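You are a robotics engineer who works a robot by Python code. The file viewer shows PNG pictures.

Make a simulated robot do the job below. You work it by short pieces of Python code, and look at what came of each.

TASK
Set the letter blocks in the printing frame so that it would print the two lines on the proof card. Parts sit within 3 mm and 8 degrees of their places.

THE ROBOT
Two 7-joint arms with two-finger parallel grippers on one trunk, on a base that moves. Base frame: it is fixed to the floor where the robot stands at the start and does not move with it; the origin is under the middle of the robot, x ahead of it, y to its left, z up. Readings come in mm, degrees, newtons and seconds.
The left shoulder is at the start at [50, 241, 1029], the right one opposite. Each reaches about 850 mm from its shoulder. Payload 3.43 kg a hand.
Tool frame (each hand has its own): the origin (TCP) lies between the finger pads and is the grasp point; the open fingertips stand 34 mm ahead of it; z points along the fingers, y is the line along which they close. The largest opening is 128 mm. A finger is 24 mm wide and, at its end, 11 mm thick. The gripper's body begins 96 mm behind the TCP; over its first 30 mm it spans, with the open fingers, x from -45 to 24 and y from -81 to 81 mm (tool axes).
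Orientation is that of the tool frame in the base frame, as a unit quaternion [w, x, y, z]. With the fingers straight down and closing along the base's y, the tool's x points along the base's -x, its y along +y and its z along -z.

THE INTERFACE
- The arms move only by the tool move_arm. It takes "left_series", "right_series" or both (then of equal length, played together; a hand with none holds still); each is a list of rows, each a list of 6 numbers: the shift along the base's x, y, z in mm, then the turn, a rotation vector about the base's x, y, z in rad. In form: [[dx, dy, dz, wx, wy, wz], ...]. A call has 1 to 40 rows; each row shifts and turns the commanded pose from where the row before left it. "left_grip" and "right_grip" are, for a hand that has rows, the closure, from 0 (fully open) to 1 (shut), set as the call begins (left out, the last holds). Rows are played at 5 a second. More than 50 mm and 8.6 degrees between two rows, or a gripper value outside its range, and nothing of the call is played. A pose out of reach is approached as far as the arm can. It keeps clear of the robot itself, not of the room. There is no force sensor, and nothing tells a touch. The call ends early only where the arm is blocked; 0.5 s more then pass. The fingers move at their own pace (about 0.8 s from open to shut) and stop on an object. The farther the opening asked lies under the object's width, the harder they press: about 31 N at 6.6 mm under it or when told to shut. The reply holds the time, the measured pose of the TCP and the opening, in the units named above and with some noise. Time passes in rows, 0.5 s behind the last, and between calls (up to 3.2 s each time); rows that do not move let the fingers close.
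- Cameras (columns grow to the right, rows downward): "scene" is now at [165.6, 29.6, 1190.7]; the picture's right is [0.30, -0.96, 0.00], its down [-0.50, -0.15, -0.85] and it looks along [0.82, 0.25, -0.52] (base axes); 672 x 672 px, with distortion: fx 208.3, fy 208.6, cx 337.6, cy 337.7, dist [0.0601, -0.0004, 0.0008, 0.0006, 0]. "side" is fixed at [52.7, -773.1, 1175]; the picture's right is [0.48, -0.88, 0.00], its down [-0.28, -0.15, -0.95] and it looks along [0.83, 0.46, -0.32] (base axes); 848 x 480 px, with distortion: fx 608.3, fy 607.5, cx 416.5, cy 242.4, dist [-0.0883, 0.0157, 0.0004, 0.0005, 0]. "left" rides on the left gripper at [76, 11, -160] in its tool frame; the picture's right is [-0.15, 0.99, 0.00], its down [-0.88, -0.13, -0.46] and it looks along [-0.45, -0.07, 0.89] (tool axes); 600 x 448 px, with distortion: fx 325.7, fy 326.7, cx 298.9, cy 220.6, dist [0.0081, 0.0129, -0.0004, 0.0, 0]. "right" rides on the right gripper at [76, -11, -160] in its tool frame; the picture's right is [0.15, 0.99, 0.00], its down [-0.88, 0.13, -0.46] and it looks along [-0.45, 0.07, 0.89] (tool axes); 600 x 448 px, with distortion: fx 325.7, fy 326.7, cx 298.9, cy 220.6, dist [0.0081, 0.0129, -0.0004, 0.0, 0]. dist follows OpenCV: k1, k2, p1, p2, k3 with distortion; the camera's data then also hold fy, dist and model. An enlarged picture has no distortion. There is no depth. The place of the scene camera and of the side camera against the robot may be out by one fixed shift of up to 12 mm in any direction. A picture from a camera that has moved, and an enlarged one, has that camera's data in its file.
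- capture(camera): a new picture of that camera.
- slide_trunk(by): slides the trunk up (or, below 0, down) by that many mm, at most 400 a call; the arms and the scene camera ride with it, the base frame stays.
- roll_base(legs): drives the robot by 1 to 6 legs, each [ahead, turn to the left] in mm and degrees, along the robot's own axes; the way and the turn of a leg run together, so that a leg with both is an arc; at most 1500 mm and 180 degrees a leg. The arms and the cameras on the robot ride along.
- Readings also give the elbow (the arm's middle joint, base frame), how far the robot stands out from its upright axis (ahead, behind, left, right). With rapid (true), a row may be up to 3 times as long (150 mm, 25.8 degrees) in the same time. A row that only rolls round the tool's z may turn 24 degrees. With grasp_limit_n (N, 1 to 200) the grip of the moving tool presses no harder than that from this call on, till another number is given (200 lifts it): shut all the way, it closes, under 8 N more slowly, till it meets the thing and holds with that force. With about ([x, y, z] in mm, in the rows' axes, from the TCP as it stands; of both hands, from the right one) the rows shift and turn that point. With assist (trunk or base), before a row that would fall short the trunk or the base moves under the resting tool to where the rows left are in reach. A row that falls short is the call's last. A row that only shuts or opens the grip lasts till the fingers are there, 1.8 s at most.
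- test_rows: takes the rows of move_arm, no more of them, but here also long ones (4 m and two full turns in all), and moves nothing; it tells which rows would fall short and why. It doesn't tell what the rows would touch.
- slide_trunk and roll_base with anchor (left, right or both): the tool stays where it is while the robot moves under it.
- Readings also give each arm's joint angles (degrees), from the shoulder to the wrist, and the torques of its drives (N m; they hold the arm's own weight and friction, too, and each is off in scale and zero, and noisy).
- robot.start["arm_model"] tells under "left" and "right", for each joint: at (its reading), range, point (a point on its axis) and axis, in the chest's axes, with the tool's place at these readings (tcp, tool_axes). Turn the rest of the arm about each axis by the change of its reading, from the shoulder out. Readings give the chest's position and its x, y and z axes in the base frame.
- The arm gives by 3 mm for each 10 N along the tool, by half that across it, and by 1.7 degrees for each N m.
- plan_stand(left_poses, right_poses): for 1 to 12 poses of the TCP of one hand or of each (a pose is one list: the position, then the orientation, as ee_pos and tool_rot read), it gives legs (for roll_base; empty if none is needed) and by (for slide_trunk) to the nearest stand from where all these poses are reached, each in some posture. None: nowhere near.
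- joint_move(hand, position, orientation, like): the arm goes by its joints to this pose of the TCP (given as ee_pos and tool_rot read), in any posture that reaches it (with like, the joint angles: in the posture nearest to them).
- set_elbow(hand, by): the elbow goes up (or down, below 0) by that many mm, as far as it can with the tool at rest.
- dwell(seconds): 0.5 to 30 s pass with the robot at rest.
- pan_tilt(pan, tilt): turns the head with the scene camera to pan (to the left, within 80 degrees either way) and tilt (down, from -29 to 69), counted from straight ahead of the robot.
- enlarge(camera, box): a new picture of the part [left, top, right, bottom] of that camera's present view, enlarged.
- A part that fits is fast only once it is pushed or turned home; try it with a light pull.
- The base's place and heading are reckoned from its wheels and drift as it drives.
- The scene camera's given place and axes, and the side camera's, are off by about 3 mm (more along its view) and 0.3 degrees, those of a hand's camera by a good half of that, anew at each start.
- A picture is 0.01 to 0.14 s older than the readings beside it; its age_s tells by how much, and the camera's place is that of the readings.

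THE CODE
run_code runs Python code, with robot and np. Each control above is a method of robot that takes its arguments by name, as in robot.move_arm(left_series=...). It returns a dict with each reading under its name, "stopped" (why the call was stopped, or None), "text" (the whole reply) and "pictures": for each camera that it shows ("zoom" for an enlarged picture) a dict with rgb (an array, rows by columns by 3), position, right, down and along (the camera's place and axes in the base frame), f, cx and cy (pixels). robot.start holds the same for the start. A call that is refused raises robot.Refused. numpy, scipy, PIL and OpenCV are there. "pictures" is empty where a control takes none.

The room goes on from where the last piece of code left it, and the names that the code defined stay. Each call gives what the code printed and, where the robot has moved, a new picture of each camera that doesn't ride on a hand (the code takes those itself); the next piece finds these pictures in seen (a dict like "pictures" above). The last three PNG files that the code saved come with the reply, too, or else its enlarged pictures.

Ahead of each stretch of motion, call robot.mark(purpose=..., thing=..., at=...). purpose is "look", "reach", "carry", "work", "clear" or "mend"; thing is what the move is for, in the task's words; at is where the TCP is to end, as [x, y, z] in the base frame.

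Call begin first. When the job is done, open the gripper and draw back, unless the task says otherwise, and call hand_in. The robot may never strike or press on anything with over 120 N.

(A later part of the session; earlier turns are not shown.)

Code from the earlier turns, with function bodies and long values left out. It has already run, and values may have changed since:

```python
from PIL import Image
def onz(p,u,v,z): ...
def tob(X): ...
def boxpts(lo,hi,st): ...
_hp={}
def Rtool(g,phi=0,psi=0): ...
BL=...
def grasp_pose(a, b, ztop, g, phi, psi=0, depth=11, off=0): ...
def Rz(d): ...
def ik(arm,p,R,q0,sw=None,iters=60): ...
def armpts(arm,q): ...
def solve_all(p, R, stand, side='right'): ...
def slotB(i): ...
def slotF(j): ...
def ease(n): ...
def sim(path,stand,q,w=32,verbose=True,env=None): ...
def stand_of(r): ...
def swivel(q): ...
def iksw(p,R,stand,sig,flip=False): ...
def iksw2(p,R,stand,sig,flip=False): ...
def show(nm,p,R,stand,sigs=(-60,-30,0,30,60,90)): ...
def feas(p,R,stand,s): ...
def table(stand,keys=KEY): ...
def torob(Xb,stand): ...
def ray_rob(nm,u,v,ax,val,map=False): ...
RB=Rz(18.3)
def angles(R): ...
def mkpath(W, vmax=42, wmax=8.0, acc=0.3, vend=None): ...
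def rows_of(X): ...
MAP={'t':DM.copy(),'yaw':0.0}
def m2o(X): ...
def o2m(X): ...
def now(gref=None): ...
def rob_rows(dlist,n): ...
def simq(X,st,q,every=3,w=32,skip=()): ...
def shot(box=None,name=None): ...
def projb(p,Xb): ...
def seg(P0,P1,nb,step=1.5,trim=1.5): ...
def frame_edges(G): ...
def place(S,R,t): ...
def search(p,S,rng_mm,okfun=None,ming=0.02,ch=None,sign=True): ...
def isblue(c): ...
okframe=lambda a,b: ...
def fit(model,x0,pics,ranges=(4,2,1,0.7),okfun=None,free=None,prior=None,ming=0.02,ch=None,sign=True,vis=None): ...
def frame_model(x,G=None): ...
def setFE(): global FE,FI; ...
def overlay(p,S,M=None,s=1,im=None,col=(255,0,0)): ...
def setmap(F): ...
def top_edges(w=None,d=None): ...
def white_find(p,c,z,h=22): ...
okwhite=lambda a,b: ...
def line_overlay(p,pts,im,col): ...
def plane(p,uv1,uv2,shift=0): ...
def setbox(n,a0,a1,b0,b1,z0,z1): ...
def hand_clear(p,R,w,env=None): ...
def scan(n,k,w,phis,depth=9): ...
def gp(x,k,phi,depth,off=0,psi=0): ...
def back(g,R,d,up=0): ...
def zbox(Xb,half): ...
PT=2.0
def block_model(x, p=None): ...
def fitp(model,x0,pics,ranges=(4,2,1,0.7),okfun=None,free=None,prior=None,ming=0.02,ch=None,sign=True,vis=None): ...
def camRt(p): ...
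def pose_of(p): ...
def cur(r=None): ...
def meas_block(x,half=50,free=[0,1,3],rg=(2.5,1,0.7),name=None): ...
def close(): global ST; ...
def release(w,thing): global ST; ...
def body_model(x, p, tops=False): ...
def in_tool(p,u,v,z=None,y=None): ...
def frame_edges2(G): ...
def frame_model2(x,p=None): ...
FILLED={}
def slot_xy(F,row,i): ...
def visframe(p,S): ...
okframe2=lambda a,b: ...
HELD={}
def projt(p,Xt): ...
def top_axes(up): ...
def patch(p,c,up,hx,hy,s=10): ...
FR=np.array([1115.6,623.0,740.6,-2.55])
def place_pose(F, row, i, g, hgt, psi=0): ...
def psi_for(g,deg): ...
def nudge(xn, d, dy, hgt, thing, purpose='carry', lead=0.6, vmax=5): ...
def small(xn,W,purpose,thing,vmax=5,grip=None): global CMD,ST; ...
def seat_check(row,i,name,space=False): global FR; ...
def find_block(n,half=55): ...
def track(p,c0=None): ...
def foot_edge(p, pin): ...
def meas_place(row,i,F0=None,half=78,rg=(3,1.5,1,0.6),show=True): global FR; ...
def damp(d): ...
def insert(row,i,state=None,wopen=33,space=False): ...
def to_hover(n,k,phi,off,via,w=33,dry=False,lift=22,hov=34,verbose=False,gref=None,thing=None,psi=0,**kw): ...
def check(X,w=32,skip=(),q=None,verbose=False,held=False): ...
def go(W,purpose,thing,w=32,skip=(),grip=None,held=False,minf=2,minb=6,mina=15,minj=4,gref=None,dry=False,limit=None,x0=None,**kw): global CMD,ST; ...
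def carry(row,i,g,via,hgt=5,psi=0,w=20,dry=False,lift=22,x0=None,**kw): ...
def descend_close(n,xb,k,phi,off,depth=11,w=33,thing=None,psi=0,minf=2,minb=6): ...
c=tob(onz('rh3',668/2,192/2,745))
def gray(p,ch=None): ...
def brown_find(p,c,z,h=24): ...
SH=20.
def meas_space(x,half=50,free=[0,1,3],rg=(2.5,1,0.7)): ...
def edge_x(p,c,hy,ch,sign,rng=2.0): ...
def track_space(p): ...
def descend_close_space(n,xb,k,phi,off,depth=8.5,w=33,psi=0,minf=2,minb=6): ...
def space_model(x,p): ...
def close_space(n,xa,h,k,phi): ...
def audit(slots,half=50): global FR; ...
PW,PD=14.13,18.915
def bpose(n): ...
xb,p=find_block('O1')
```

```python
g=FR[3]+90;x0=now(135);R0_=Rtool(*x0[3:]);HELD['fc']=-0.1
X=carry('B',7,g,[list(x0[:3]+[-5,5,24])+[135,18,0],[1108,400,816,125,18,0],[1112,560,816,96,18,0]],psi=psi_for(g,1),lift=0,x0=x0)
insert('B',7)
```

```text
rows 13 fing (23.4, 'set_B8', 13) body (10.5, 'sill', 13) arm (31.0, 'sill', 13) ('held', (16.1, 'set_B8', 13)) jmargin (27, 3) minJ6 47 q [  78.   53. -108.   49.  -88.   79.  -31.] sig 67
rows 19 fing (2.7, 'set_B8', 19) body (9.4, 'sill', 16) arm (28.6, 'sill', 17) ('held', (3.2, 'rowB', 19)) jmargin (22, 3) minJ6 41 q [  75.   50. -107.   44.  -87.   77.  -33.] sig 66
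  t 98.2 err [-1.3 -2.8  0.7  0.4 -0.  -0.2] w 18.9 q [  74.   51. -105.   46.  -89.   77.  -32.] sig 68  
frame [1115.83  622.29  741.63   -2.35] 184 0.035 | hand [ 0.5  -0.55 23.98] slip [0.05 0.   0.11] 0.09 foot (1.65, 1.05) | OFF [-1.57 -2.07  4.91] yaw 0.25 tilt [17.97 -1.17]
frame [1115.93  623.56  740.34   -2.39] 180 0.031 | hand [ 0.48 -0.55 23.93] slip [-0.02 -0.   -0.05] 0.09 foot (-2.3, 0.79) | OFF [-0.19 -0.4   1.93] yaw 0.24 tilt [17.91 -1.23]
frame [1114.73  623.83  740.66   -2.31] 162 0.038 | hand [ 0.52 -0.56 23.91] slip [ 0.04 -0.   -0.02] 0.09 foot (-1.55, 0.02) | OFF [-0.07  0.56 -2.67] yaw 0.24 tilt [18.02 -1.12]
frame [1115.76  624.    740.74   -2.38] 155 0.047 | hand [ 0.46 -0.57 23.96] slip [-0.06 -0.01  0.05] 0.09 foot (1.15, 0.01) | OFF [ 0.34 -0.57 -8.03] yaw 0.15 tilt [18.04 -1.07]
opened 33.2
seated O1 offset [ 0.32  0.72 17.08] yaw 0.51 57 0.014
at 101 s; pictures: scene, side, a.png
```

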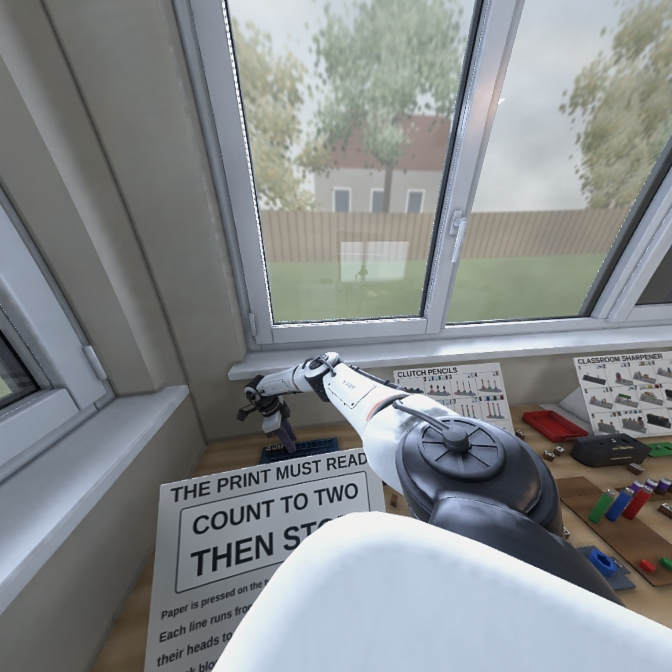

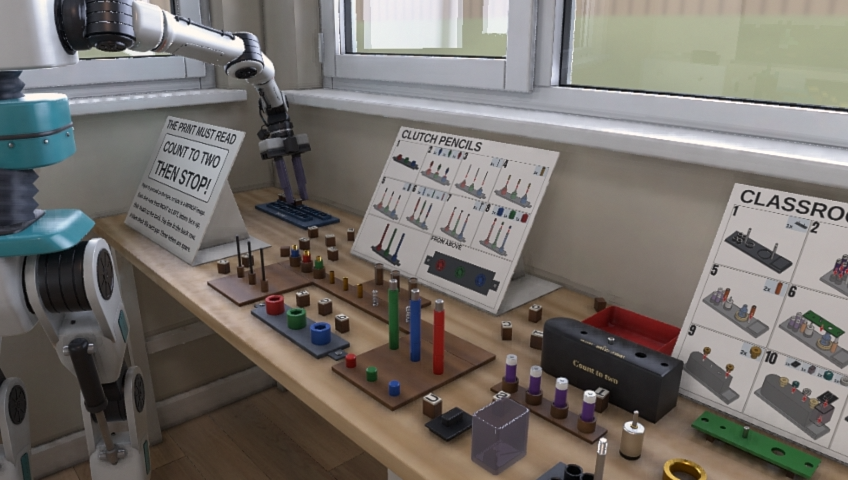

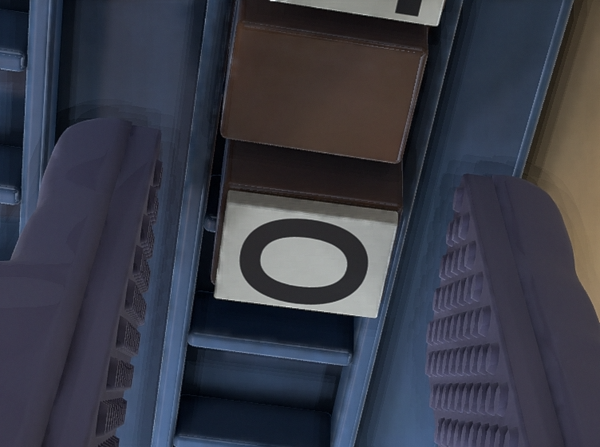

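```python
X=to_hover('T5',90,0,-1.4,[[1080,705,818,84,8,0]])
audit([('B',7)]) if False else None
xb,p=find_block('T5')
descend_close('T5',xb,90,0,-1.4)
```

```text
rows 8 fing (2.7, 'rowB', 0) body (9.6, 'sill', 0) arm (29.1, 'sill', 1)  jmargin (36, 6) minJ6 65 q [  77.   59. -103.   83.  -94.   65.    7.] sig 76
  t 103.3 err [-0.3 -0.5 -0.3  0.1 -0.1 -0.1] w 33.2 q [  78.   59. -106.   83.  -94.   64.    7.] sig 74  
found T5 [1003.02  758.85  746.07  -16.05] vs map [-1.6 -0.6  0.  -4.1] 60 0.009
rows 4 fing (31.1, 'frame', 4) body (42.1, 'card', 0) arm (63.3, 'card', 4)  jmargin (41, 3) minJ6 60 q [  74.   56. -106.   79.  -94.   60.   10.] sig 72
  t 104.5 err [ 1.3  1.  -0.3  0.1  0.2  0.1] w 33.2 q [  74.   56. -106.   79.  -94.   60.   10.] sig 72  
block [1003.72  758.48  745.97  -15.94   14.13   18.92    2.  ] 60 0.018 in tool [-0.03 -0.12 22.82]
closed, width 19.2
held at [ 0.15 -0.51 22.58] 0.06 foot (-0.15, 0.66) (-0.15, 0.69)
at 106 s; pictures: scene, side, a.png
```

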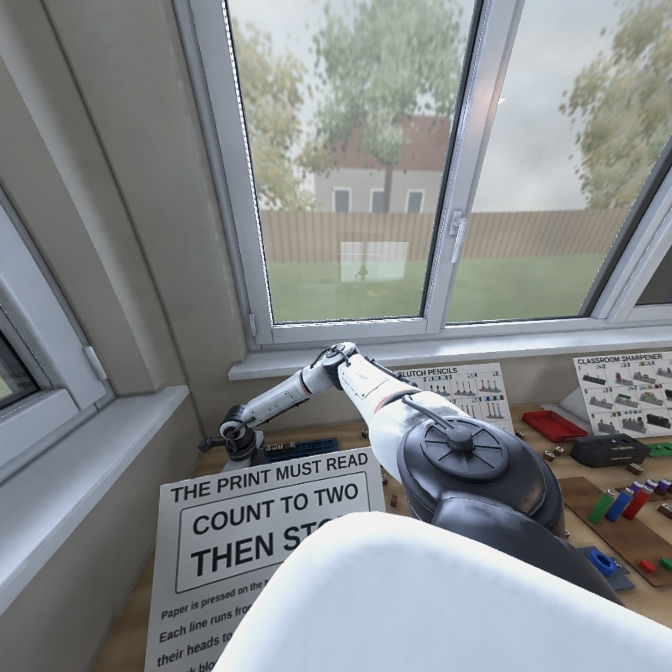

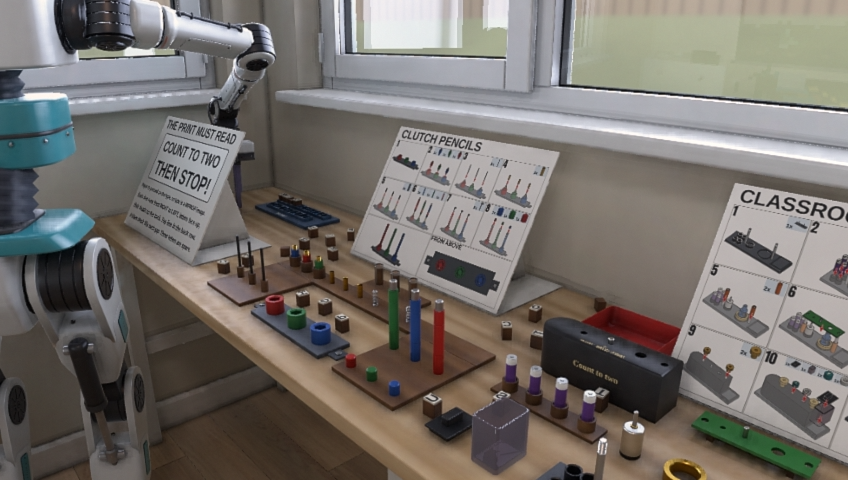

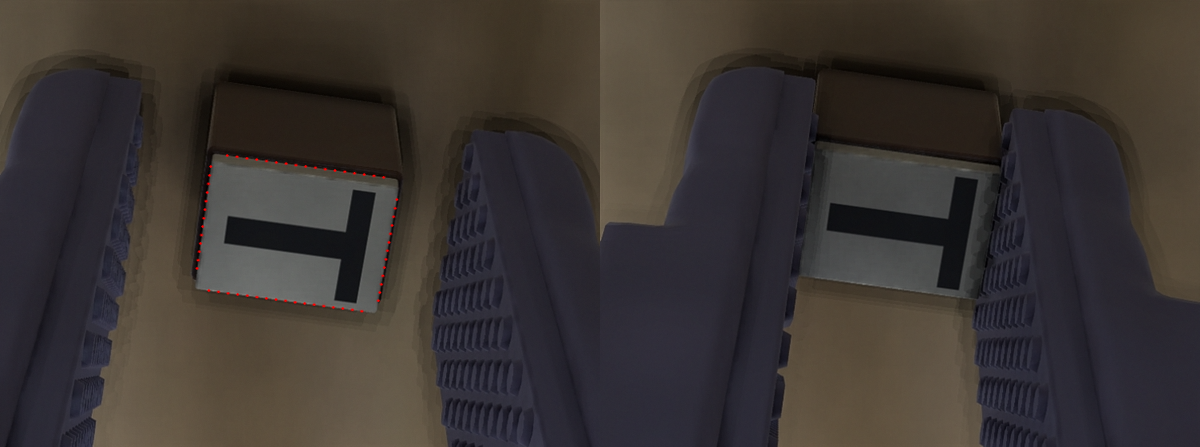

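```python
g=FR[3]+90
X=carry('B',6,g,[[1065,690,816,82,0,0]],psi=psi_for(g,1))
ok=insert('B',6)
c=tob(onz('rh3',563/2,398/2,742));BL['sp2']=(*(o2m(c+[0,2.5,0])[:2].round(1)),-35);print(BL['sp2'])
X=to_hover('sp2',90,0,-1.4,[[1060,500,816,75,0,0],[970,385,812,60,0,0]],dry=True,verbose=True,hov=28)
```

```text
rows 8 fing (23.7, 'set_B7', 8) body (17.9, 'sill', 8) arm (39.2, 'sill', 8) ('held', (9.6, 'set_B7', 8)) jmargin (42, 3) minJ6 63 q [  76.   71. -104.   67.  -84.   63.  -33.] sig 69
rows 14 fing (1.7, 'set_B7', 14) body (11.9, 'sill', 12) arm (30.8, 'sill', 14) ('held', (3.4, 'rowB', 14)) jmargin (41, 3) minJ6 60 q [  73.   69. -104.   64.  -83.   60.  -35.] sig 67
Traceback (most recent call last):
  File "code82", line 3, in <module>
    X=carry('B',6,g,[[1065,690,816,82,0,0]],psi=psi_for(g,1))
  File "code69", line 42, in carry
    return go(Wp,'carry',HELD['thing'],w=w,skip=[HELD['n']],held=True,x0=x0,vend=0.07,**kw)
  File "code69", line 22, in go
    assert o[0][0]>=minf and o[1][0]>=minb and o[2][0]>=mina and o[4][0]>=minj and o[5]>8 and o[6]<2,'clearance'
           ^^^^^^^^^^^^^^^^^^^^^^^^^^^^^^^^^^^^^^^^^^^^^^^^^^^^^^^^^^^^^^^^^^^^^^^^^^^^^^^^^^^^^^^^^
AssertionError: clearance
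at 106 s; pictures: none, as the robot has not moved
```

```python
X=carry('B',6,g,[[1065,690,816,82,0,0]],psi=psi_for(g,1),minf=0.5)
ok=insert('B',6)
c=tob(onz('rh3',563/2,398/2,742));BL['sp2']=(*(o2m(c+[0,2.5,0])[:2].round(1)),-35);print(BL['sp2'])
X=to_hover('sp2',90,0,-1.4,[[1060,500,816,75,0,0],[970,385,812,60,0,0]],dry=True,verbose=True,hov=28)
```

```text
rows 8 fing (23.7, 'set_B7', 8) body (17.9, 'sill', 8) arm (39.2, 'sill', 8) ('held', (9.6, 'set_B7', 8)) jmargin (42, 3) minJ6 63 q [  76.   71. -104.   67.  -84.   63.  -33.] sig 69
rows 14 fing (1.7, 'set_B7', 14) body (11.9, 'sill', 12) arm (30.8, 'sill', 14) ('held', (3.4, 'rowB', 14)) jmargin (41, 3) minJ6 60 q [  73.   69. -104.   64.  -83.   60.  -35.] sig 67
  t 108.8 err [-1.2  0.1  1.2 -0.2 -0.2  0.3] w 19.2 q [  72.   70. -101.   64.  -84.   61.  -34.] sig 68  
frame [1114.85  622.09  741.06   -2.51] 185 0.031 | hand [ 0.14 -0.51 22.59] slip [-0.01 -0.    0.01] 0.08 foot (-1.0, 1.52) | OFF [-0.64  2.06  5.67] yaw -0.09 tilt [-0.17 -0.7 ]
frame [1115.13  623.61  740.16   -2.5 ] 180 0.031 | hand [ 0.07 -0.51 22.67] slip [-0.07  0.01  0.08] 0.08 foot (-0.6, 1.51) | OFF [-0.35  0.45  2.05] yaw -0.09 tilt [-0.13 -0.73]
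frame [1114.41  622.73  740.35   -2.45] 176 0.03 | hand [ 0.21 -0.51 22.43] slip [ 0.14 -0.   -0.24] 0.09 foot (-1.4, 1.52) | OFF [-0.39 -0.33 -2.42] yaw -0.1 tilt [-0.25 -0.9 ]
frame [1114.98  622.4   740.87   -2.43] 169 0.034 | hand [ 0.15 -0.51 22.57] slip [-0.05 -0.    0.15] 0.09 foot (0.65, 0.5) | OFF [ 0.41 -0.51 -8.29] yaw -0.14 tilt [-0.23 -0.78]
opened 33.1
seated T5 offset [ 0.41 -0.57 15.64] yaw -0.15 56 0.02
(np.float64(927.2), np.float64(387.6), -35)
rows 13 fing (4.1, 'rowF', 0) body (10.6, 'sill', 0) arm (28.9, 'sill', 0)  jmargin (19, 3) minJ6 40 q [  74.  121. -128.  116. -110.   40.    7.] sig 48
0 [1137.  630.  779.   87.   -0.   -1.] (4.1, 'rowF') (10.6, 'sill') (28.9, 'sill') [  73.   68. -106.   63.  -81.   58.  -36.] sig 65 0
1 [1136.  628.  804.   87.   -0.   -1.] (14.2, 'set_B6') (12.0, 'sill') (32.7, 'sill') [  77.   71. -106.   66.  -83.   62.  -34.] sig 68 0
2 [1101.  566.  814.   82.   -0.   -0.] (39.0, 'rowF') (38.1, 'sill') (65.4, 'sill') [  79.   85. -108.   83.  -88.   61.  -25.] sig 68 0
3 [1057.  495.  816.   74.    0.    0.] (47.1, 'rowF') (64.4, 'sill') (105.9, 'sill') [  78.   99. -109.   97.  -92.   59.  -17.] sig 66 0
4 [1011.  425.  815.   67.    0.    0.] (34.0, 'T1') (49.1, 'card') (94.2, 'card') [  75.  112. -112.  107.  -95.   54.  -12.] sig 62 0
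5 [947. 376. 809.  57.   0.   0.] (27.9, 'R') (20.5, 'card') (78.6, 'card') [  72.  124. -117.  117. -102.   48.   -2.] sig 55 0
6 [922. 368. 776.  54.   0.   0.] (17.4, 'R') (20.7, 'card') (60.3, 'card') [  73.  122. -126.  117. -109.   41.    6.] sig 49 0
rows 6 fing (4.1, 'rowF', 0) body (10.6, 'sill', 0) arm (28.9, 'sill', 0)  jmargin (21, 3) minJ6 41 q [  73.  122. -126.  117. -109.   41.    6.] sig 49
at 112 s; pictures: scene, side, a.png
```

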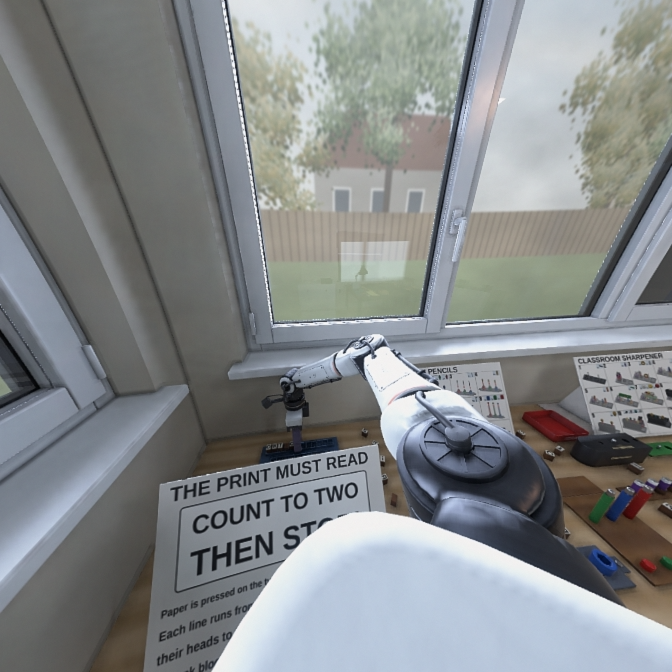

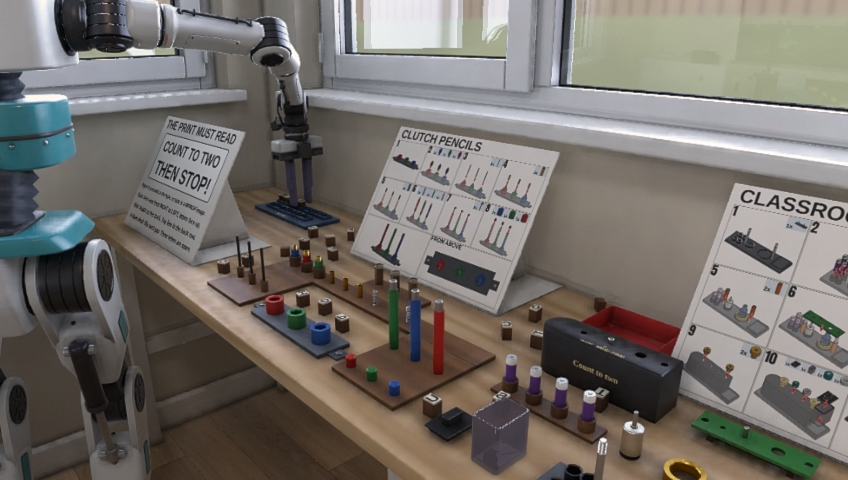

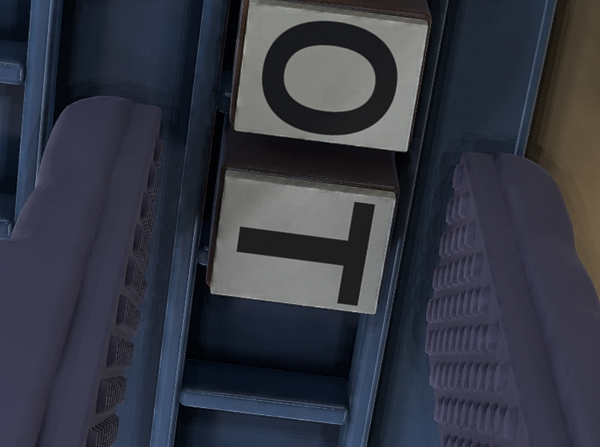

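```python
X=to_hover('sp2',90,0,-1.4,[[1060,500,816,75,0,0],[970,385,812,60,0,0]],hov=28,thing='blank block')
def table_z(nref):
    xr,pr=find_block(nref);return xr[2]-24
def find_space(n,zt):
    xb=bpose(n);p=shot(zbox(xb[:3],55));f=brown_find(p,xb,zt+10);best=None
    for dal in (0,90):
        xs,i_=fitp(space_model,[f[0],f[1],zt+SH,xb[3]+dal],[p],ranges=(3,2,1,0.7),free=[0,1,3],ch='red',ming=0.008);print(dal,xs.round(2),i_['n'],i_['med'])
        sc=i_['med']/max(i_['n'],1)**2
        if best is None or sc<best[0]: best=(sc,xs,i_)
    xs,i_=best[1:];Image.fromarray(overlay(p,space_model(xs,p),i_['M'][0],1)).save('a.png');BL[n]=(*o2m(xs[:3])[:2].round(1),round(xs[3]-MAP['yaw'],1))
    return xs,i_,p
zt=table_z('R');xs,i_,p=find_space('sp2',zt)
```

```text
rows 13 fing (4.1, 'rowF', 0) body (10.6, 'sill', 0) arm (28.9, 'sill', 0)  jmargin (22, 2) minJ6 44 q [  72.  125. -122.  120. -107.   44.    4.] sig 52
  t 115.1 err [-0.5 -0.2  0.2  0.3 -0.2  0.1] w 33.1 q [  70.  124. -122.  120. -107.   42.    5.] sig 49  
found R [975.51 372.96 746.08  98.15] vs map [-0.2 -1.9 -0.1  0.1] 60 0.007
0 [920.46 365.1  742.08 -36.21] 60 0.102
90 [921.13 361.58 742.08  53.45] 27 0.01
at 115 s; pictures: scene, side, a.png
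```

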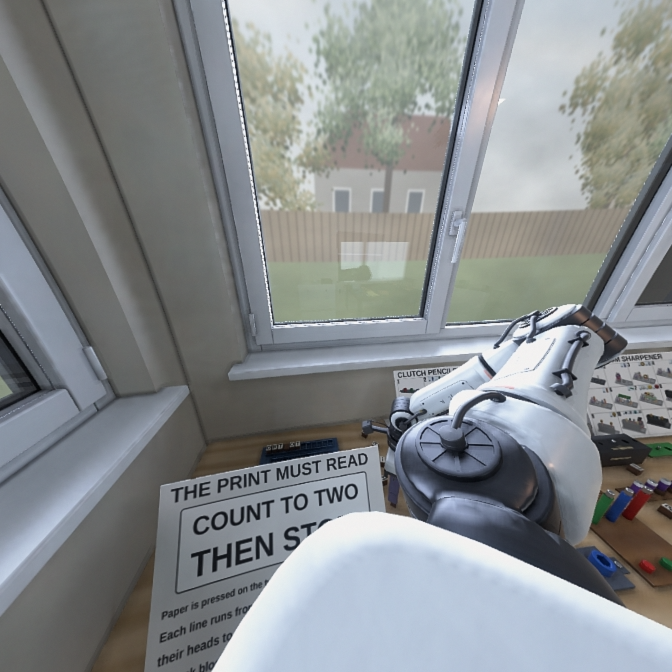

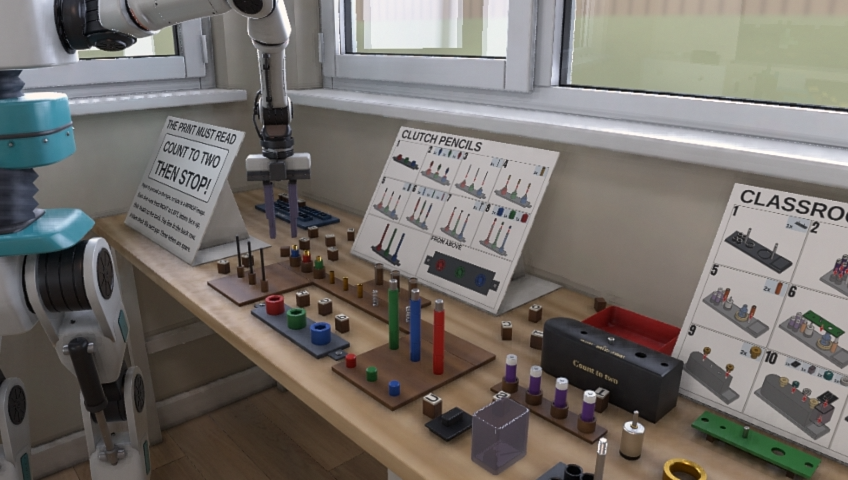

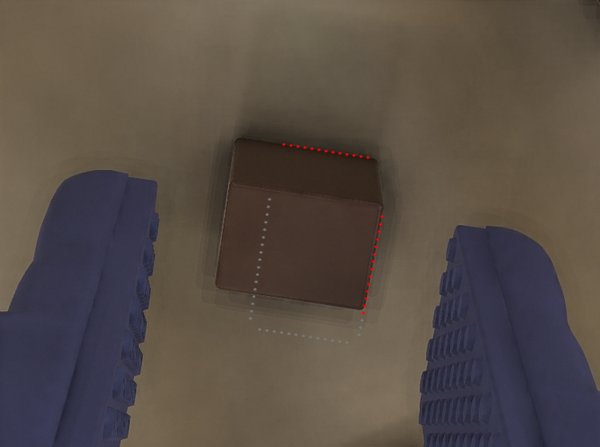

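```python
def find_space(n,zt):
    xb=bpose(n);p=shot(zbox(xb[:3],55));f=brown_find(p,xb,zt+10);best=None
    for dal in (0,90):
        xs,i_=fitp(space_model,[f[0],f[1],zt+SH,xb[3]+dal],[p],ranges=(3,2,1,0.7),free=[0,1,3],ch='red',ming=0.008);print(dal,xs.round(2),i_['n'],i_['med'])
        if best is None or i_['n']>best[0]: best=(i_['n'],xs,i_)
    xs,i_=best[1:];Image.fromarray(overlay(p,space_model(xs,p),i_['M'][0],1)).save('a.png');BL[n]=(*o2m(xs[:3])[:2].round(1),round(xs[3]-MAP['yaw'],1))
    return xs,i_,p
BL['sp2']=(927,386,-35)
xs,i_,p=find_space('sp2',zt)
xd,_=fitp(space_model,[*xs,15,20,20],[p],ranges=(1,0.7),free=[0,1,3,4,5],ch='red',ming=0.008);print(xd.round(2));SW,SD=xd[4],xd[5]
def descend_space(n,xb,k,phi,off,nref,depth=9,w=33,minf=2,minb=6):
    g,R=gp(xb,k,phi,depth,off);g[3]=(g[3]+140)%360-140
    go([g],'reach','blank block',w=w,skip=[n],vmax=18,acc=0.5,minf=minf,minb=minb)
    t,R2=cur();pred=t+R2@(R.T@(xb[:3]-g[:3]))
    if nref: pred[2]=table_z(nref)+SH
    xa,ia,h=meas_space(np.r_[pred,xb[3]])
    return xa,ia,h,ia['n']>45 and ia['med']<0.12 and np.linalg.norm(xa[:2]-pred[:2])<3
xa,ia,h,ok=descend_space('sp2',xs,90,0,-1.4,'R')
ims=[overlay(h,space_model(xa,h),ia['M'][0],1)[:447]]
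if ok: ims.append(close_space('sp2',xa,h,90,0)['rgb'][:447])
Image.fromarray(np.hstack(ims)).save('a.png')
```

```text
0 [920.46 365.1  742.08 -36.23] 60 0.097
90 [921.12 361.57 742.08  53.43] 27 0.016
[920.46 365.1  742.08 -36.33  14.9   19.98  20.  ]
rows 4 fing (16.9, 'strip', 4) body (13.9, 'card', 0) arm (59.5, 'card', 4)  jmargin (18, 3) minJ6 38 q [  72.  120. -129.  116. -111.   38.    9.] sig 45
  t 116.2 err [ 0.9  1.4 -1.7  0.   0.4 -0.1] w 33.1 q [  71.  120. -127.  116. -110.   38.    8.] sig 45  
found R [975.46 373.81 745.03  98.15] vs map [-0.   0.9 -1.2  0. ] 60 0.003
blank [920.43 365.95 741.03 -36.31] 60 0.014 in tool [ 0.62 -0.5  24.32]
closed, width 19.0
held at [ 0.37 -0.53 24.33] 0.1 foot (-0.2, 0.29) (-0.1, 0.25)
at 117 s; pictures: scene, side, a.png
```

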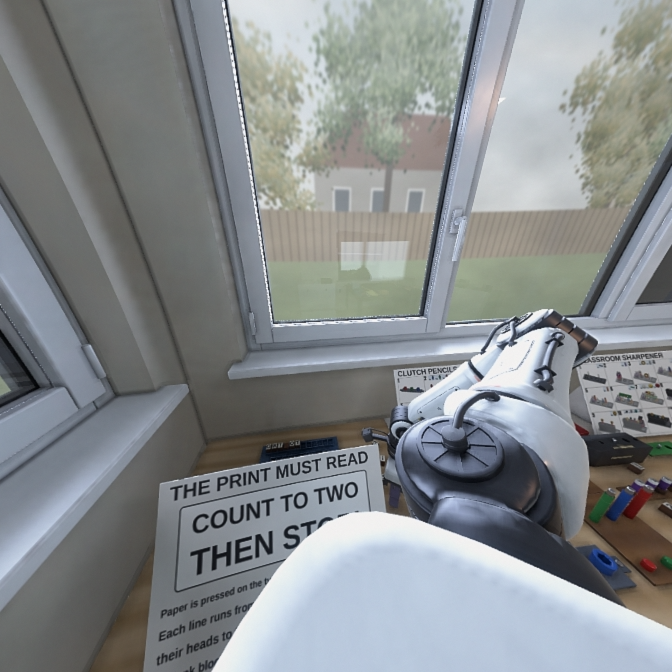

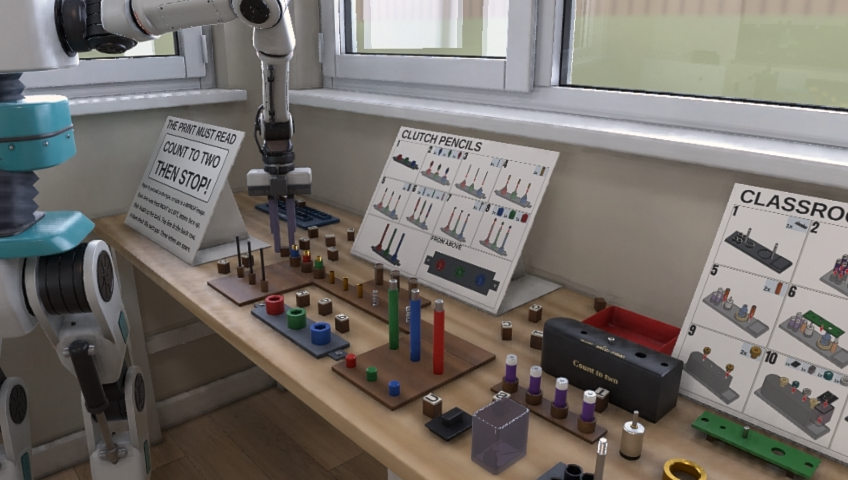

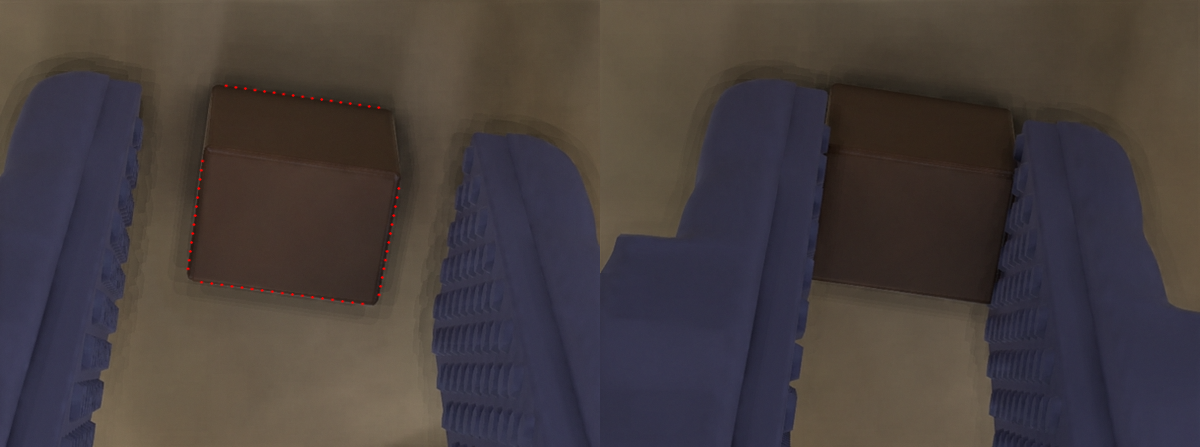

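```python
HELD['fc']=0.1;g=FR[3]+90
X=carry('B',5,g,[[965,385,814,60,0,0],[1065,510,816,76,0,0]],psi=psi_for(g,1),minf=0.5,lift=26)
ok=insert('B',5,space=True)
if ok:
    import shutil;shutil.copy('a.png','b.png')
    X=to_hover('T1',-90,0,4.6,[[1085,510,814,84,0,0]])
    xb,p=find_block('T1')
    descend_close('T1',xb,-90,0,4.6)
```

```text
rows 12 fing (21.5, 'set_B6', 12) body (16.5, 'card', 0) arm (38.2, 'sill', 12) ('held', (9.2, 'set_B6', 12)) jmargin (23, 2) minJ6 42 q [  75.   76. -102.   71.  -86.   63.  -34.] sig 70
rows 18 fing (-0.8, 'set_B6', 18) body (12.3, 'sill', 16) arm (31.1, 'sill', 18) ('held', (1.1, 'rowB', 18)) jmargin (20, 3) minJ6 39 q [  72.   73. -103.   67.  -84.   60.  -35.] sig 67
Traceback (most recent call last):
  File "code86", line 3, in <module>
    X=carry('B',5,g,[[965,385,814,60,0,0],[1065,510,816,76,0,0]],psi=psi_for(g,1),minf=0.5,lift=26)
  File "code69", line 42, in carry
    return go(Wp,'carry',HELD['thing'],w=w,skip=[HELD['n']],held=True,x0=x0,vend=0.07,**kw)
  File "code69", line 22, in go
    assert o[0][0]>=minf and o[1][0]>=minb and o[2][0]>=mina and o[4][0]>=minj and o[5]>8 and o[6]<2,'clearance'
           ^^^^^^^^^^^^^^^^^^^^^^^^^^^^^^^^^^^^^^^^^^^^^^^^^^^^^^^^^^^^^^^^^^^^^^^^^^^^^^^^^^^^^^^^^
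AssertionError: clearance
at 117 s; pictures: none, as the robot has not moved
```

```python
_hp.clear()
def handpts(w):
    w=round(w)
    if w not in _hp:
        F=np.vstack([boxpts((-13.5,w/2,0),(10.4,w/2+11.5,34),6),boxpts((-13.6,w/2,-96),(10.6,w/2+17,0),8)])
        _hp[w]=np.vstack([F,F*[1,-1,1]])+[0,-0.5,0]
    return _hp[w]
def insert(row,i,state=None,wopen=33,space=False):
    d,dy,xn,inf=state or meas_place(row,i);th=HELD['thing']
    for it in range(5):
        assert inf['n']>60 and inf['med']<0.08 and inf['q']<0.35 and np.abs(d[:2]).max()<4,'measurement'
        if np.abs(d[:2]).max()<(0.62 if it else 0.5) and d[2]<4.5 and abs(dy)<0.9: break
        assert it<4,'not aligned'
        nudge(xn,damp(d),dy if abs(dy)>0.5 else 0,min(d[2],1.7) if d[2]>1.2 else 1.5,th,lead=(0.25 if space else 0.5) if d[2]>3 else 1.0)
        d,dy,xn,inf=meas_place(row,i)
    nudge(xn,damp(d),0,-2.8,th,lead=0.2,vmax=3)
    d,dy,xn,inf=meas_place(row,i)
    if not (d[2]<-1.4 and inf['slip']<0.5): print('NOT IN');return False
    nudge(xn,d*[0.4,0.4,1],0,-8.0,th,lead=0.5,vmax=3)
    d,dy,xn,inf=meas_place(row,i,show=False)
    if not (d[2]<-6.5 and inf['slip']<1): print('NOT SEATED');return False
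    release(wopen,th)
    pb=seat_check(row,i,HELD['n'],space);Image.fromarray(pb['rgb']).save('a.png');Image.fromarray(pb['rgb']).save('b.png') if False else None;setmap(FR);LAST['seat']=pb['rgb'][:447];return True
LAST={}
def sheet2():
    a=np.array(Image.open('a.png'))[:447];Image.fromarray(np.hstack([LAST['seat'],a[:,-600:]])).save('a.png')
X=carry('B',5,g,[[965,385,814,60,0,0],[1065,510,816,76,0,0]],psi=psi_for(g,1),minf=0.5,lift=26,hgt=8)
ok=insert('B',5,space=True)
if ok:
    X=to_hover('T1',-90,0,4.6,[[1085,510,814,84,0,0]],minf=0.5)
    xb,p=find_block('T1')
    descend_close('T1',xb,-90,0,4.6);sheet2()
```

```text
rows 12 fing (24.7, 'set_B6', 12) body (16.5, 'card', 0) arm (39.3, 'sill', 12) ('held', (11.7, 'set_B6', 12)) jmargin (23, 2) minJ6 42 q [  75.   76. -102.   71.  -86.   64.  -34.] sig 70
rows 18 fing (2.2, 'set_B6', 18) body (12.3, 'sill', 17) arm (31.4, 'sill', 18) ('held', (1.8, 'set_B6', 16)) jmargin (20, 3) minJ6 39 q [  73.   73. -102.   67.  -84.   61.  -35.] sig 68
  t 121.0 err [-0.7 -0.1  0.2 -0.1 -0.  -0.2] w 19.0 q [  73.   73. -103.   68.  -84.   60.  -34.] sig 67  
frame [1115.58  622.54  740.68   -2.49] 194 0.029 | hand [ 0.22 -0.53 24.33] slip [-0.15  0.    0.  ] 0.1 foot (2.3, 1.01) | OFF [-1.18 -0.25  8.22] yaw -0.1 tilt [-0.03 -1.19]
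frame [1115.27  623.42  740.81   -2.41] 178 0.031 | hand [ 0.27 -0.53 24.33] slip [ 0.05  0.   -0.  ] 0.1 foot (-0.9, 1.8) | OFF [0.17 0.59 1.76] yaw -0.1 tilt [ 0.04 -1.15]
frame [1115.72  622.47  739.43   -2.48] 180 0.032 | hand [ 0.32 -0.53 24.33] slip [ 0.05  0.   -0.  ] 0.1 foot (-1.2, 1.75) | OFF [-0.08 -0.6  -2.57] yaw -0.09 tilt [-0.06 -1.2 ]
frame [1116.53  623.04  740.18   -2.5 ] 179 0.039 | hand [ 0.32 -0.53 24.33] slip [0. 0. 0.] 0.1 foot (2.15, 1.44) | OFF [ 0.45  0.38 -7.45] yaw -0.09 tilt [-0.01 -1.23]
opened 33.3
rows 9 fing (2.4, 'rowF', 0) body (13.0, 'sill', 0) arm (31.2, 'sill', 0)  jmargin (38, 3) minJ6 51 q [  70.  105. -109.   99.  -91.   51.  -28.] sig 58
  t 126.8 err [-1.1 -1.   0.5  0.5 -0.1  0.3] w 33.3 q [  72.  106. -111.   99.  -91.   51.  -29.] sig 59  
found T1 [1040.68  432.5   746.96  170.37] vs map [ 1.1 -0.1  1.4  0.1] 60 0.008
rows 4 fing (46.4, 'frame', 4) body (80.4, 'card', 0) arm (95.7, 'card', 4)  jmargin (31, 3) minJ6 45 q [  71.  101. -116.   95.  -90.   45.  -28.] sig 53
  t 128.0 err [ 0.5  1.7 -1.9 -0.  -0.1 -0. ] w 33.3 q [  70.  101. -115.   95.  -90.   45.  -28.] sig 53  
block [1040.43  433.36  744.81  170.54   14.13   18.92    2.  ] 60 0.011 in tool [-5.55 -0.61 23.23]
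closed, width 19.0
held at [-5.54 -0.52 22.61] 0.15 foot (-0.2, 0.18) (-0.1, 0.17)
at 129 s; pictures: scene, side, a.png
```

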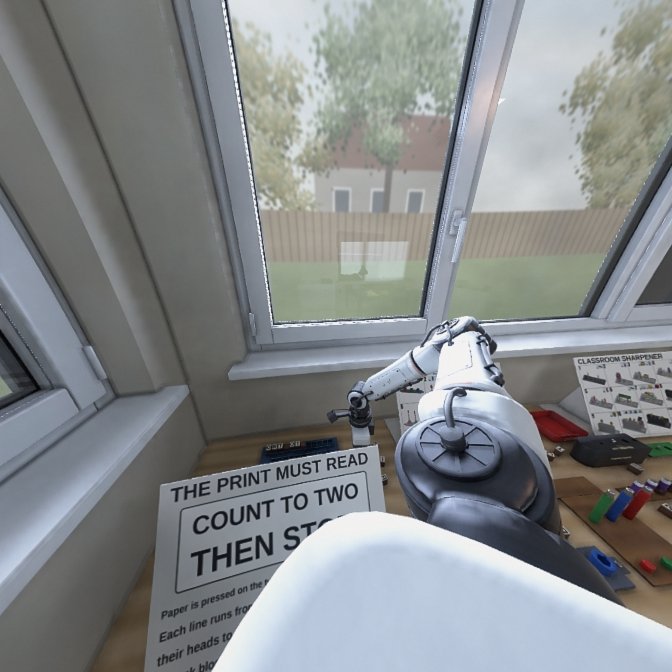

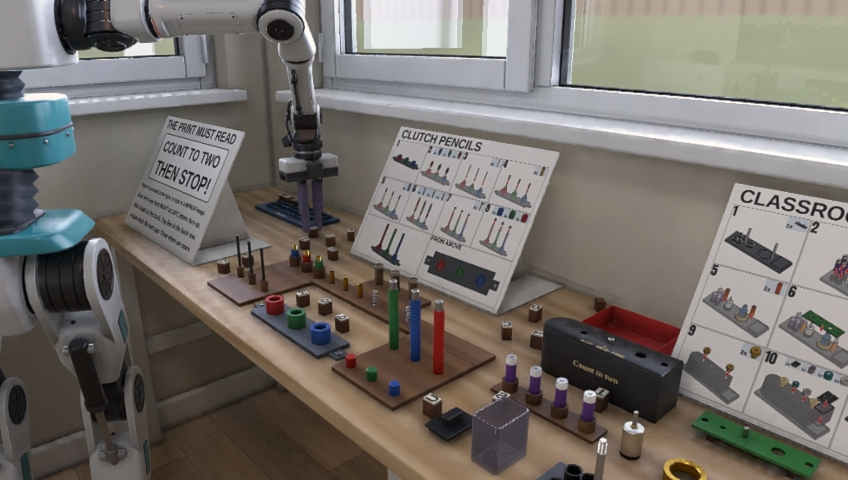

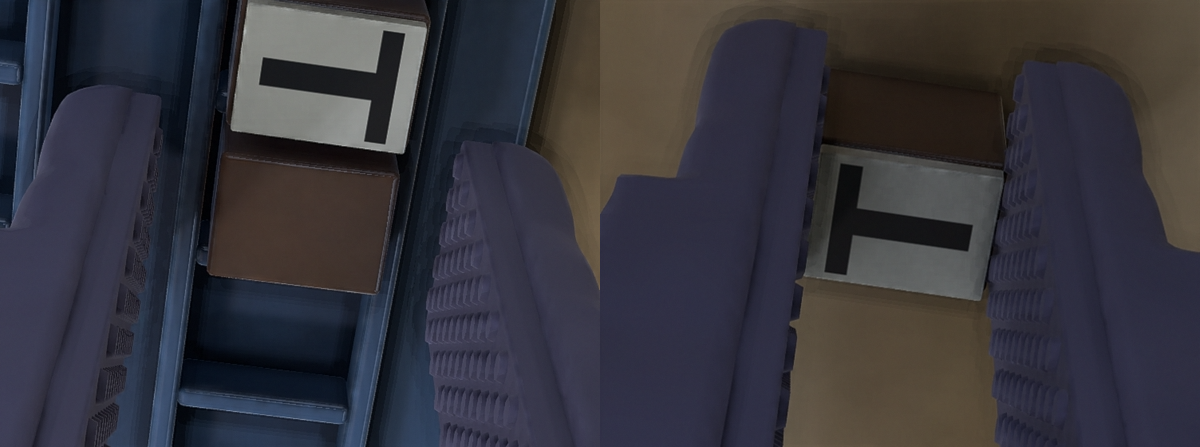

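```python
FR=FR+[1.0,1.4,0,0];g=FR[3]-90
X=carry('B',4,g,[[1046,470,806,35,0,0],[1058,525,812,-25,0,0],[1095,565,814,-72,0,0]],psi=psi_for(g,1),minf=0.5,x0=now(80))
ok=insert('B',4)
if ok:
    scan('N1',-90,33,[-24,-26,-28])
    X=to_hover('N1',-90,-26,9,[[1100,500,815,-72,-14,0]],dry=True,verbose=True)
```

```text
rows 26 fing (26.2, 'set_B5', 26) body (19.4, 'sill', 26) arm (41.4, 'sill', 26) ('held', (15.2, 'set_B5', 26)) jmargin (25, 7) minJ6 50 q [  76.   79. -104.   73.  -85.   62.  145.] sig 68
rows 32 fing (4.8, 'set_B5', 32) body (13.1, 'sill', 30) arm (32.4, 'sill', 32) ('held', (3.4, 'rowB', 32)) jmargin (25, 7) minJ6 45 q [  73.   76. -105.   69.  -83.   59.  144.] sig 65
  t 135.6 err [ 0.4 -1.1  1.1 -0.1  0.1  0.3] w 19.0 q [  70.   76. -101.   69.  -84.   59.  144.] sig 66  
frame [1117.61  623.53  739.9    -2.35] 187 0.027 | hand [-5.57 -0.51 22.68] slip [-0.03  0.01  0.07] 0.14 foot (-0.0, 1.08) | OFF [ 0.46 -0.33  6.13] yaw -0.26 tilt [0.06 1.26]
frame [1117.98  624.55  740.11   -2.43] 186 0.038 | hand [-5.59 -0.5  22.74] slip [-0.02  0.    0.05] 0.13 foot (-0.0, 1.27) | OFF [-0.26 -0.63  2.  ] yaw -0.25 tilt [0.01 1.1 ]
frame [1117.6   623.95  740.96   -2.43] 186 0.041 | hand [-5.56 -0.5  22.68] slip [ 0.03 -0.   -0.06] 0.13 foot (-0.0, 1.26) | OFF [-0.01  0.35  1.86] yaw -0.23 tilt [-0.03  1.09]
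frame [1117.08  623.79  740.53   -2.38] 166 0.034 | hand [-5.59 -0.52 22.66] slip [-0.03 -0.02 -0.02] 0.13 foot (0.6, 1.04) | OFF [-0.24  0.08 -2.59] yaw -0.2 tilt [-0.02  1.11]
frame [1116.56  623.07  739.69   -2.42] 154 0.034 | hand [-5.57 -0.5  22.69] slip [0.03 0.02 0.03] 0.13 foot (-1.9, 1.02) | OFF [ 0.71 -0.34 -8.18] yaw -0.18 tilt [-0.1   1.08]
opened 33.1
seated T1 offset [ 0.67 -0.38 15.96] yaw -0.45 60 0.03
N1 -44 -24 [((18.5, 'F'), (14.3, 'sill')), ((22.6, 'F'), (11.6, 'sill')), ((44.6, 'F'), (12.5, 'sill'))]
N1 -44 -26 [((18.4, 'F'), (18.8, 'sill')), ((22.2, 'F'), (17.7, 'sill')), ((43.5, 'F'), (19.1, 'sill'))]
N1 -44 -28 [((18.4, 'F'), (24.3, 'sill')), ((21.7, 'F'), (24.1, 'sill')), ((42.4, 'F'), (25.7, 'sill'))]
rows 12 fing (4.0, 'rowF', 0) body (11.6, 'sill', 10) arm (32.3, 'sill', 0)  jmargin (28, 7) minJ6 48 q [  64.   91. -114.   82. -117.   48.  118.] sig 48
0 [1136.  587.  778.  -93.   -0.    1.] (4.0, 'rowF') (13.7, 'sill') (32.3, 'sill') [  68.   74. -102.   67.  -83.   57.  143.] sig 65 0
1 [1136.  587.  802.  -92.   -0.    1.] (13.9, 'set_B4') (14.5, 'sill') (35.7, 'sill') [  71.   77. -101.   70.  -85.   61.  144.] sig 68 0
2 [1111.  540.  813.  -82.   -8.    0.] (37.9, 'rowF') (33.8, 'sill') (61.4, 'sill') [  73.   83. -103.   80.  -93.   67.  140.] sig 68 0
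3 [1101.  486.  815.  -68.  -16.    0.] (38.9, 'rowB') (35.5, 'sill') (85.6, 'sill') [  73.   89. -105.   89. -103.   68.  134.] sig 66 0
4 [1116.  436.  810.  -54.  -22.    0.] (49.5, 'F') (24.2, 'sill') (96.5, 'sill') [  70.   93. -107.   92. -113.   64.  124.] sig 61 0
5 [1143.  388.  787.  -45.  -26.    0.] (20.1, 'F') (11.6, 'sill') (89.5, 'sill') [  67.   94. -112.   87. -118.   53.  117.] sig 53 0
6 [1150.  382.  765.  -45.  -26.    0.] (18.5, 'F') (16.4, 'sill') (82.6, 'sill') [  65.   91. -114.   82. -117.   48.  118.] sig 48 0
rows 6 fing (4.0, 'rowF', 0) body (11.6, 'sill', 5) arm (32.3, 'sill', 0)  jmargin (28, 7) minJ6 48 q [  65.   91. -114.   82. -117.   48.  118.] sig 48
at 139 s; pictures: scene, side, a.png
```

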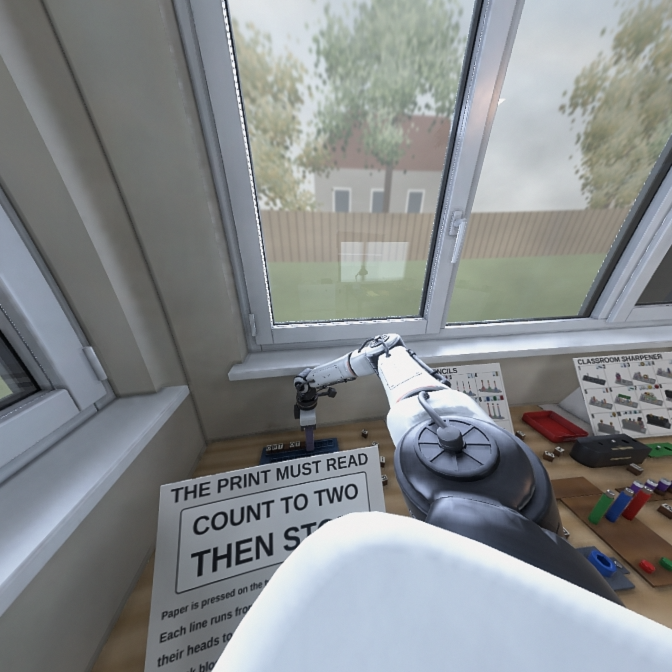

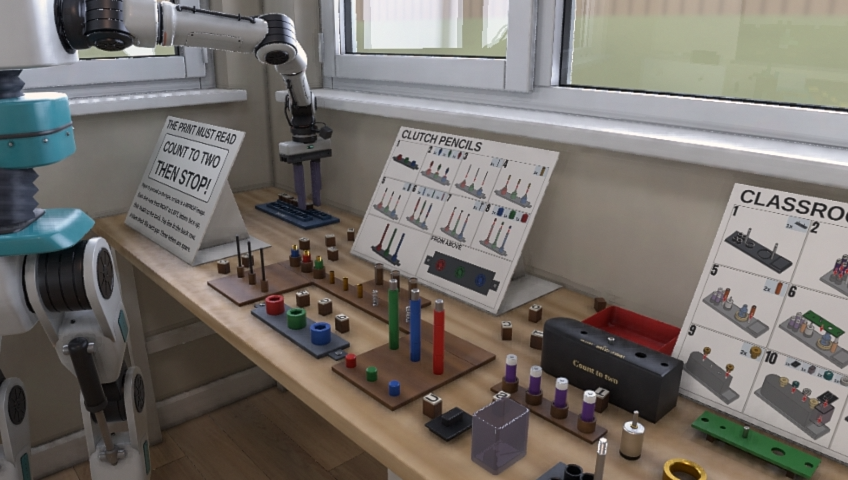

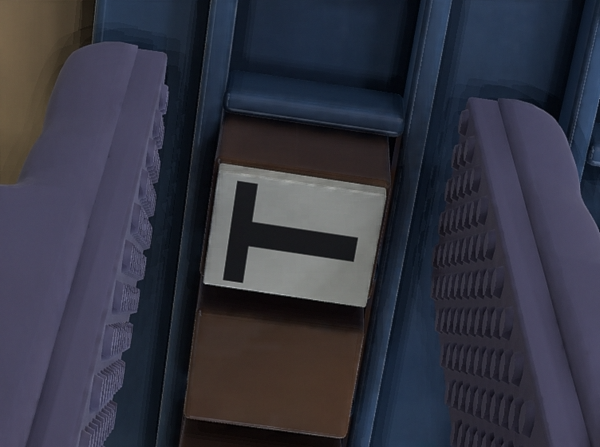

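```python
X=to_hover('N1',-90,-26,9.5,[[1100,500,815,-72,-14,0]],minf=0.5)
xb,p=find_block('N1')
descend_close('N1',xb,-90,-26,9.5,depth=7.8)
```

```text
rows 11 fing (4.0, 'rowF', 0) body (12.1, 'sill', 11) arm (32.3, 'sill', 0)  jmargin (28, 7) minJ6 55 q [  67.   95. -110.   89. -119.   55.  117.] sig 55
  t 141.5 err [-0.   1.  -1.6 -0.1  0.5  0. ] w 33.1 q [  63.   96. -106.   90. -118.   55.  117.] sig 55  
found N1 [1154.8   377.78  744.33   44.75] vs map [ 1.1 -0.  -0.8 -0.1] 60 0.006
rows 4 fing (20.7, 'F', 2) body (11.7, 'sill', 3) arm (81.4, 'sill', 4)  jmargin (38, 3) minJ6 49 q [  61.   92. -109.   83. -116.   49.  117.] sig 49
  t 142.6 err [-0.  -1.   1.4  0.  -0.2 -0.2] w 33.1 q [  60.   92. -108.   83. -117.   50.  117.] sig 50  
block [1154.37  377.61  744.65   44.83   14.13   18.92    2.  ] 60 0.015 in tool [-6.49 -0.37 23.42]
closed, width 19.0
held at [-6.63 -0.47 23.49] 0.06 foot (1.45, 1.53) (1.4, 1.49)
at 143 s; pictures: scene, side, a.png
```

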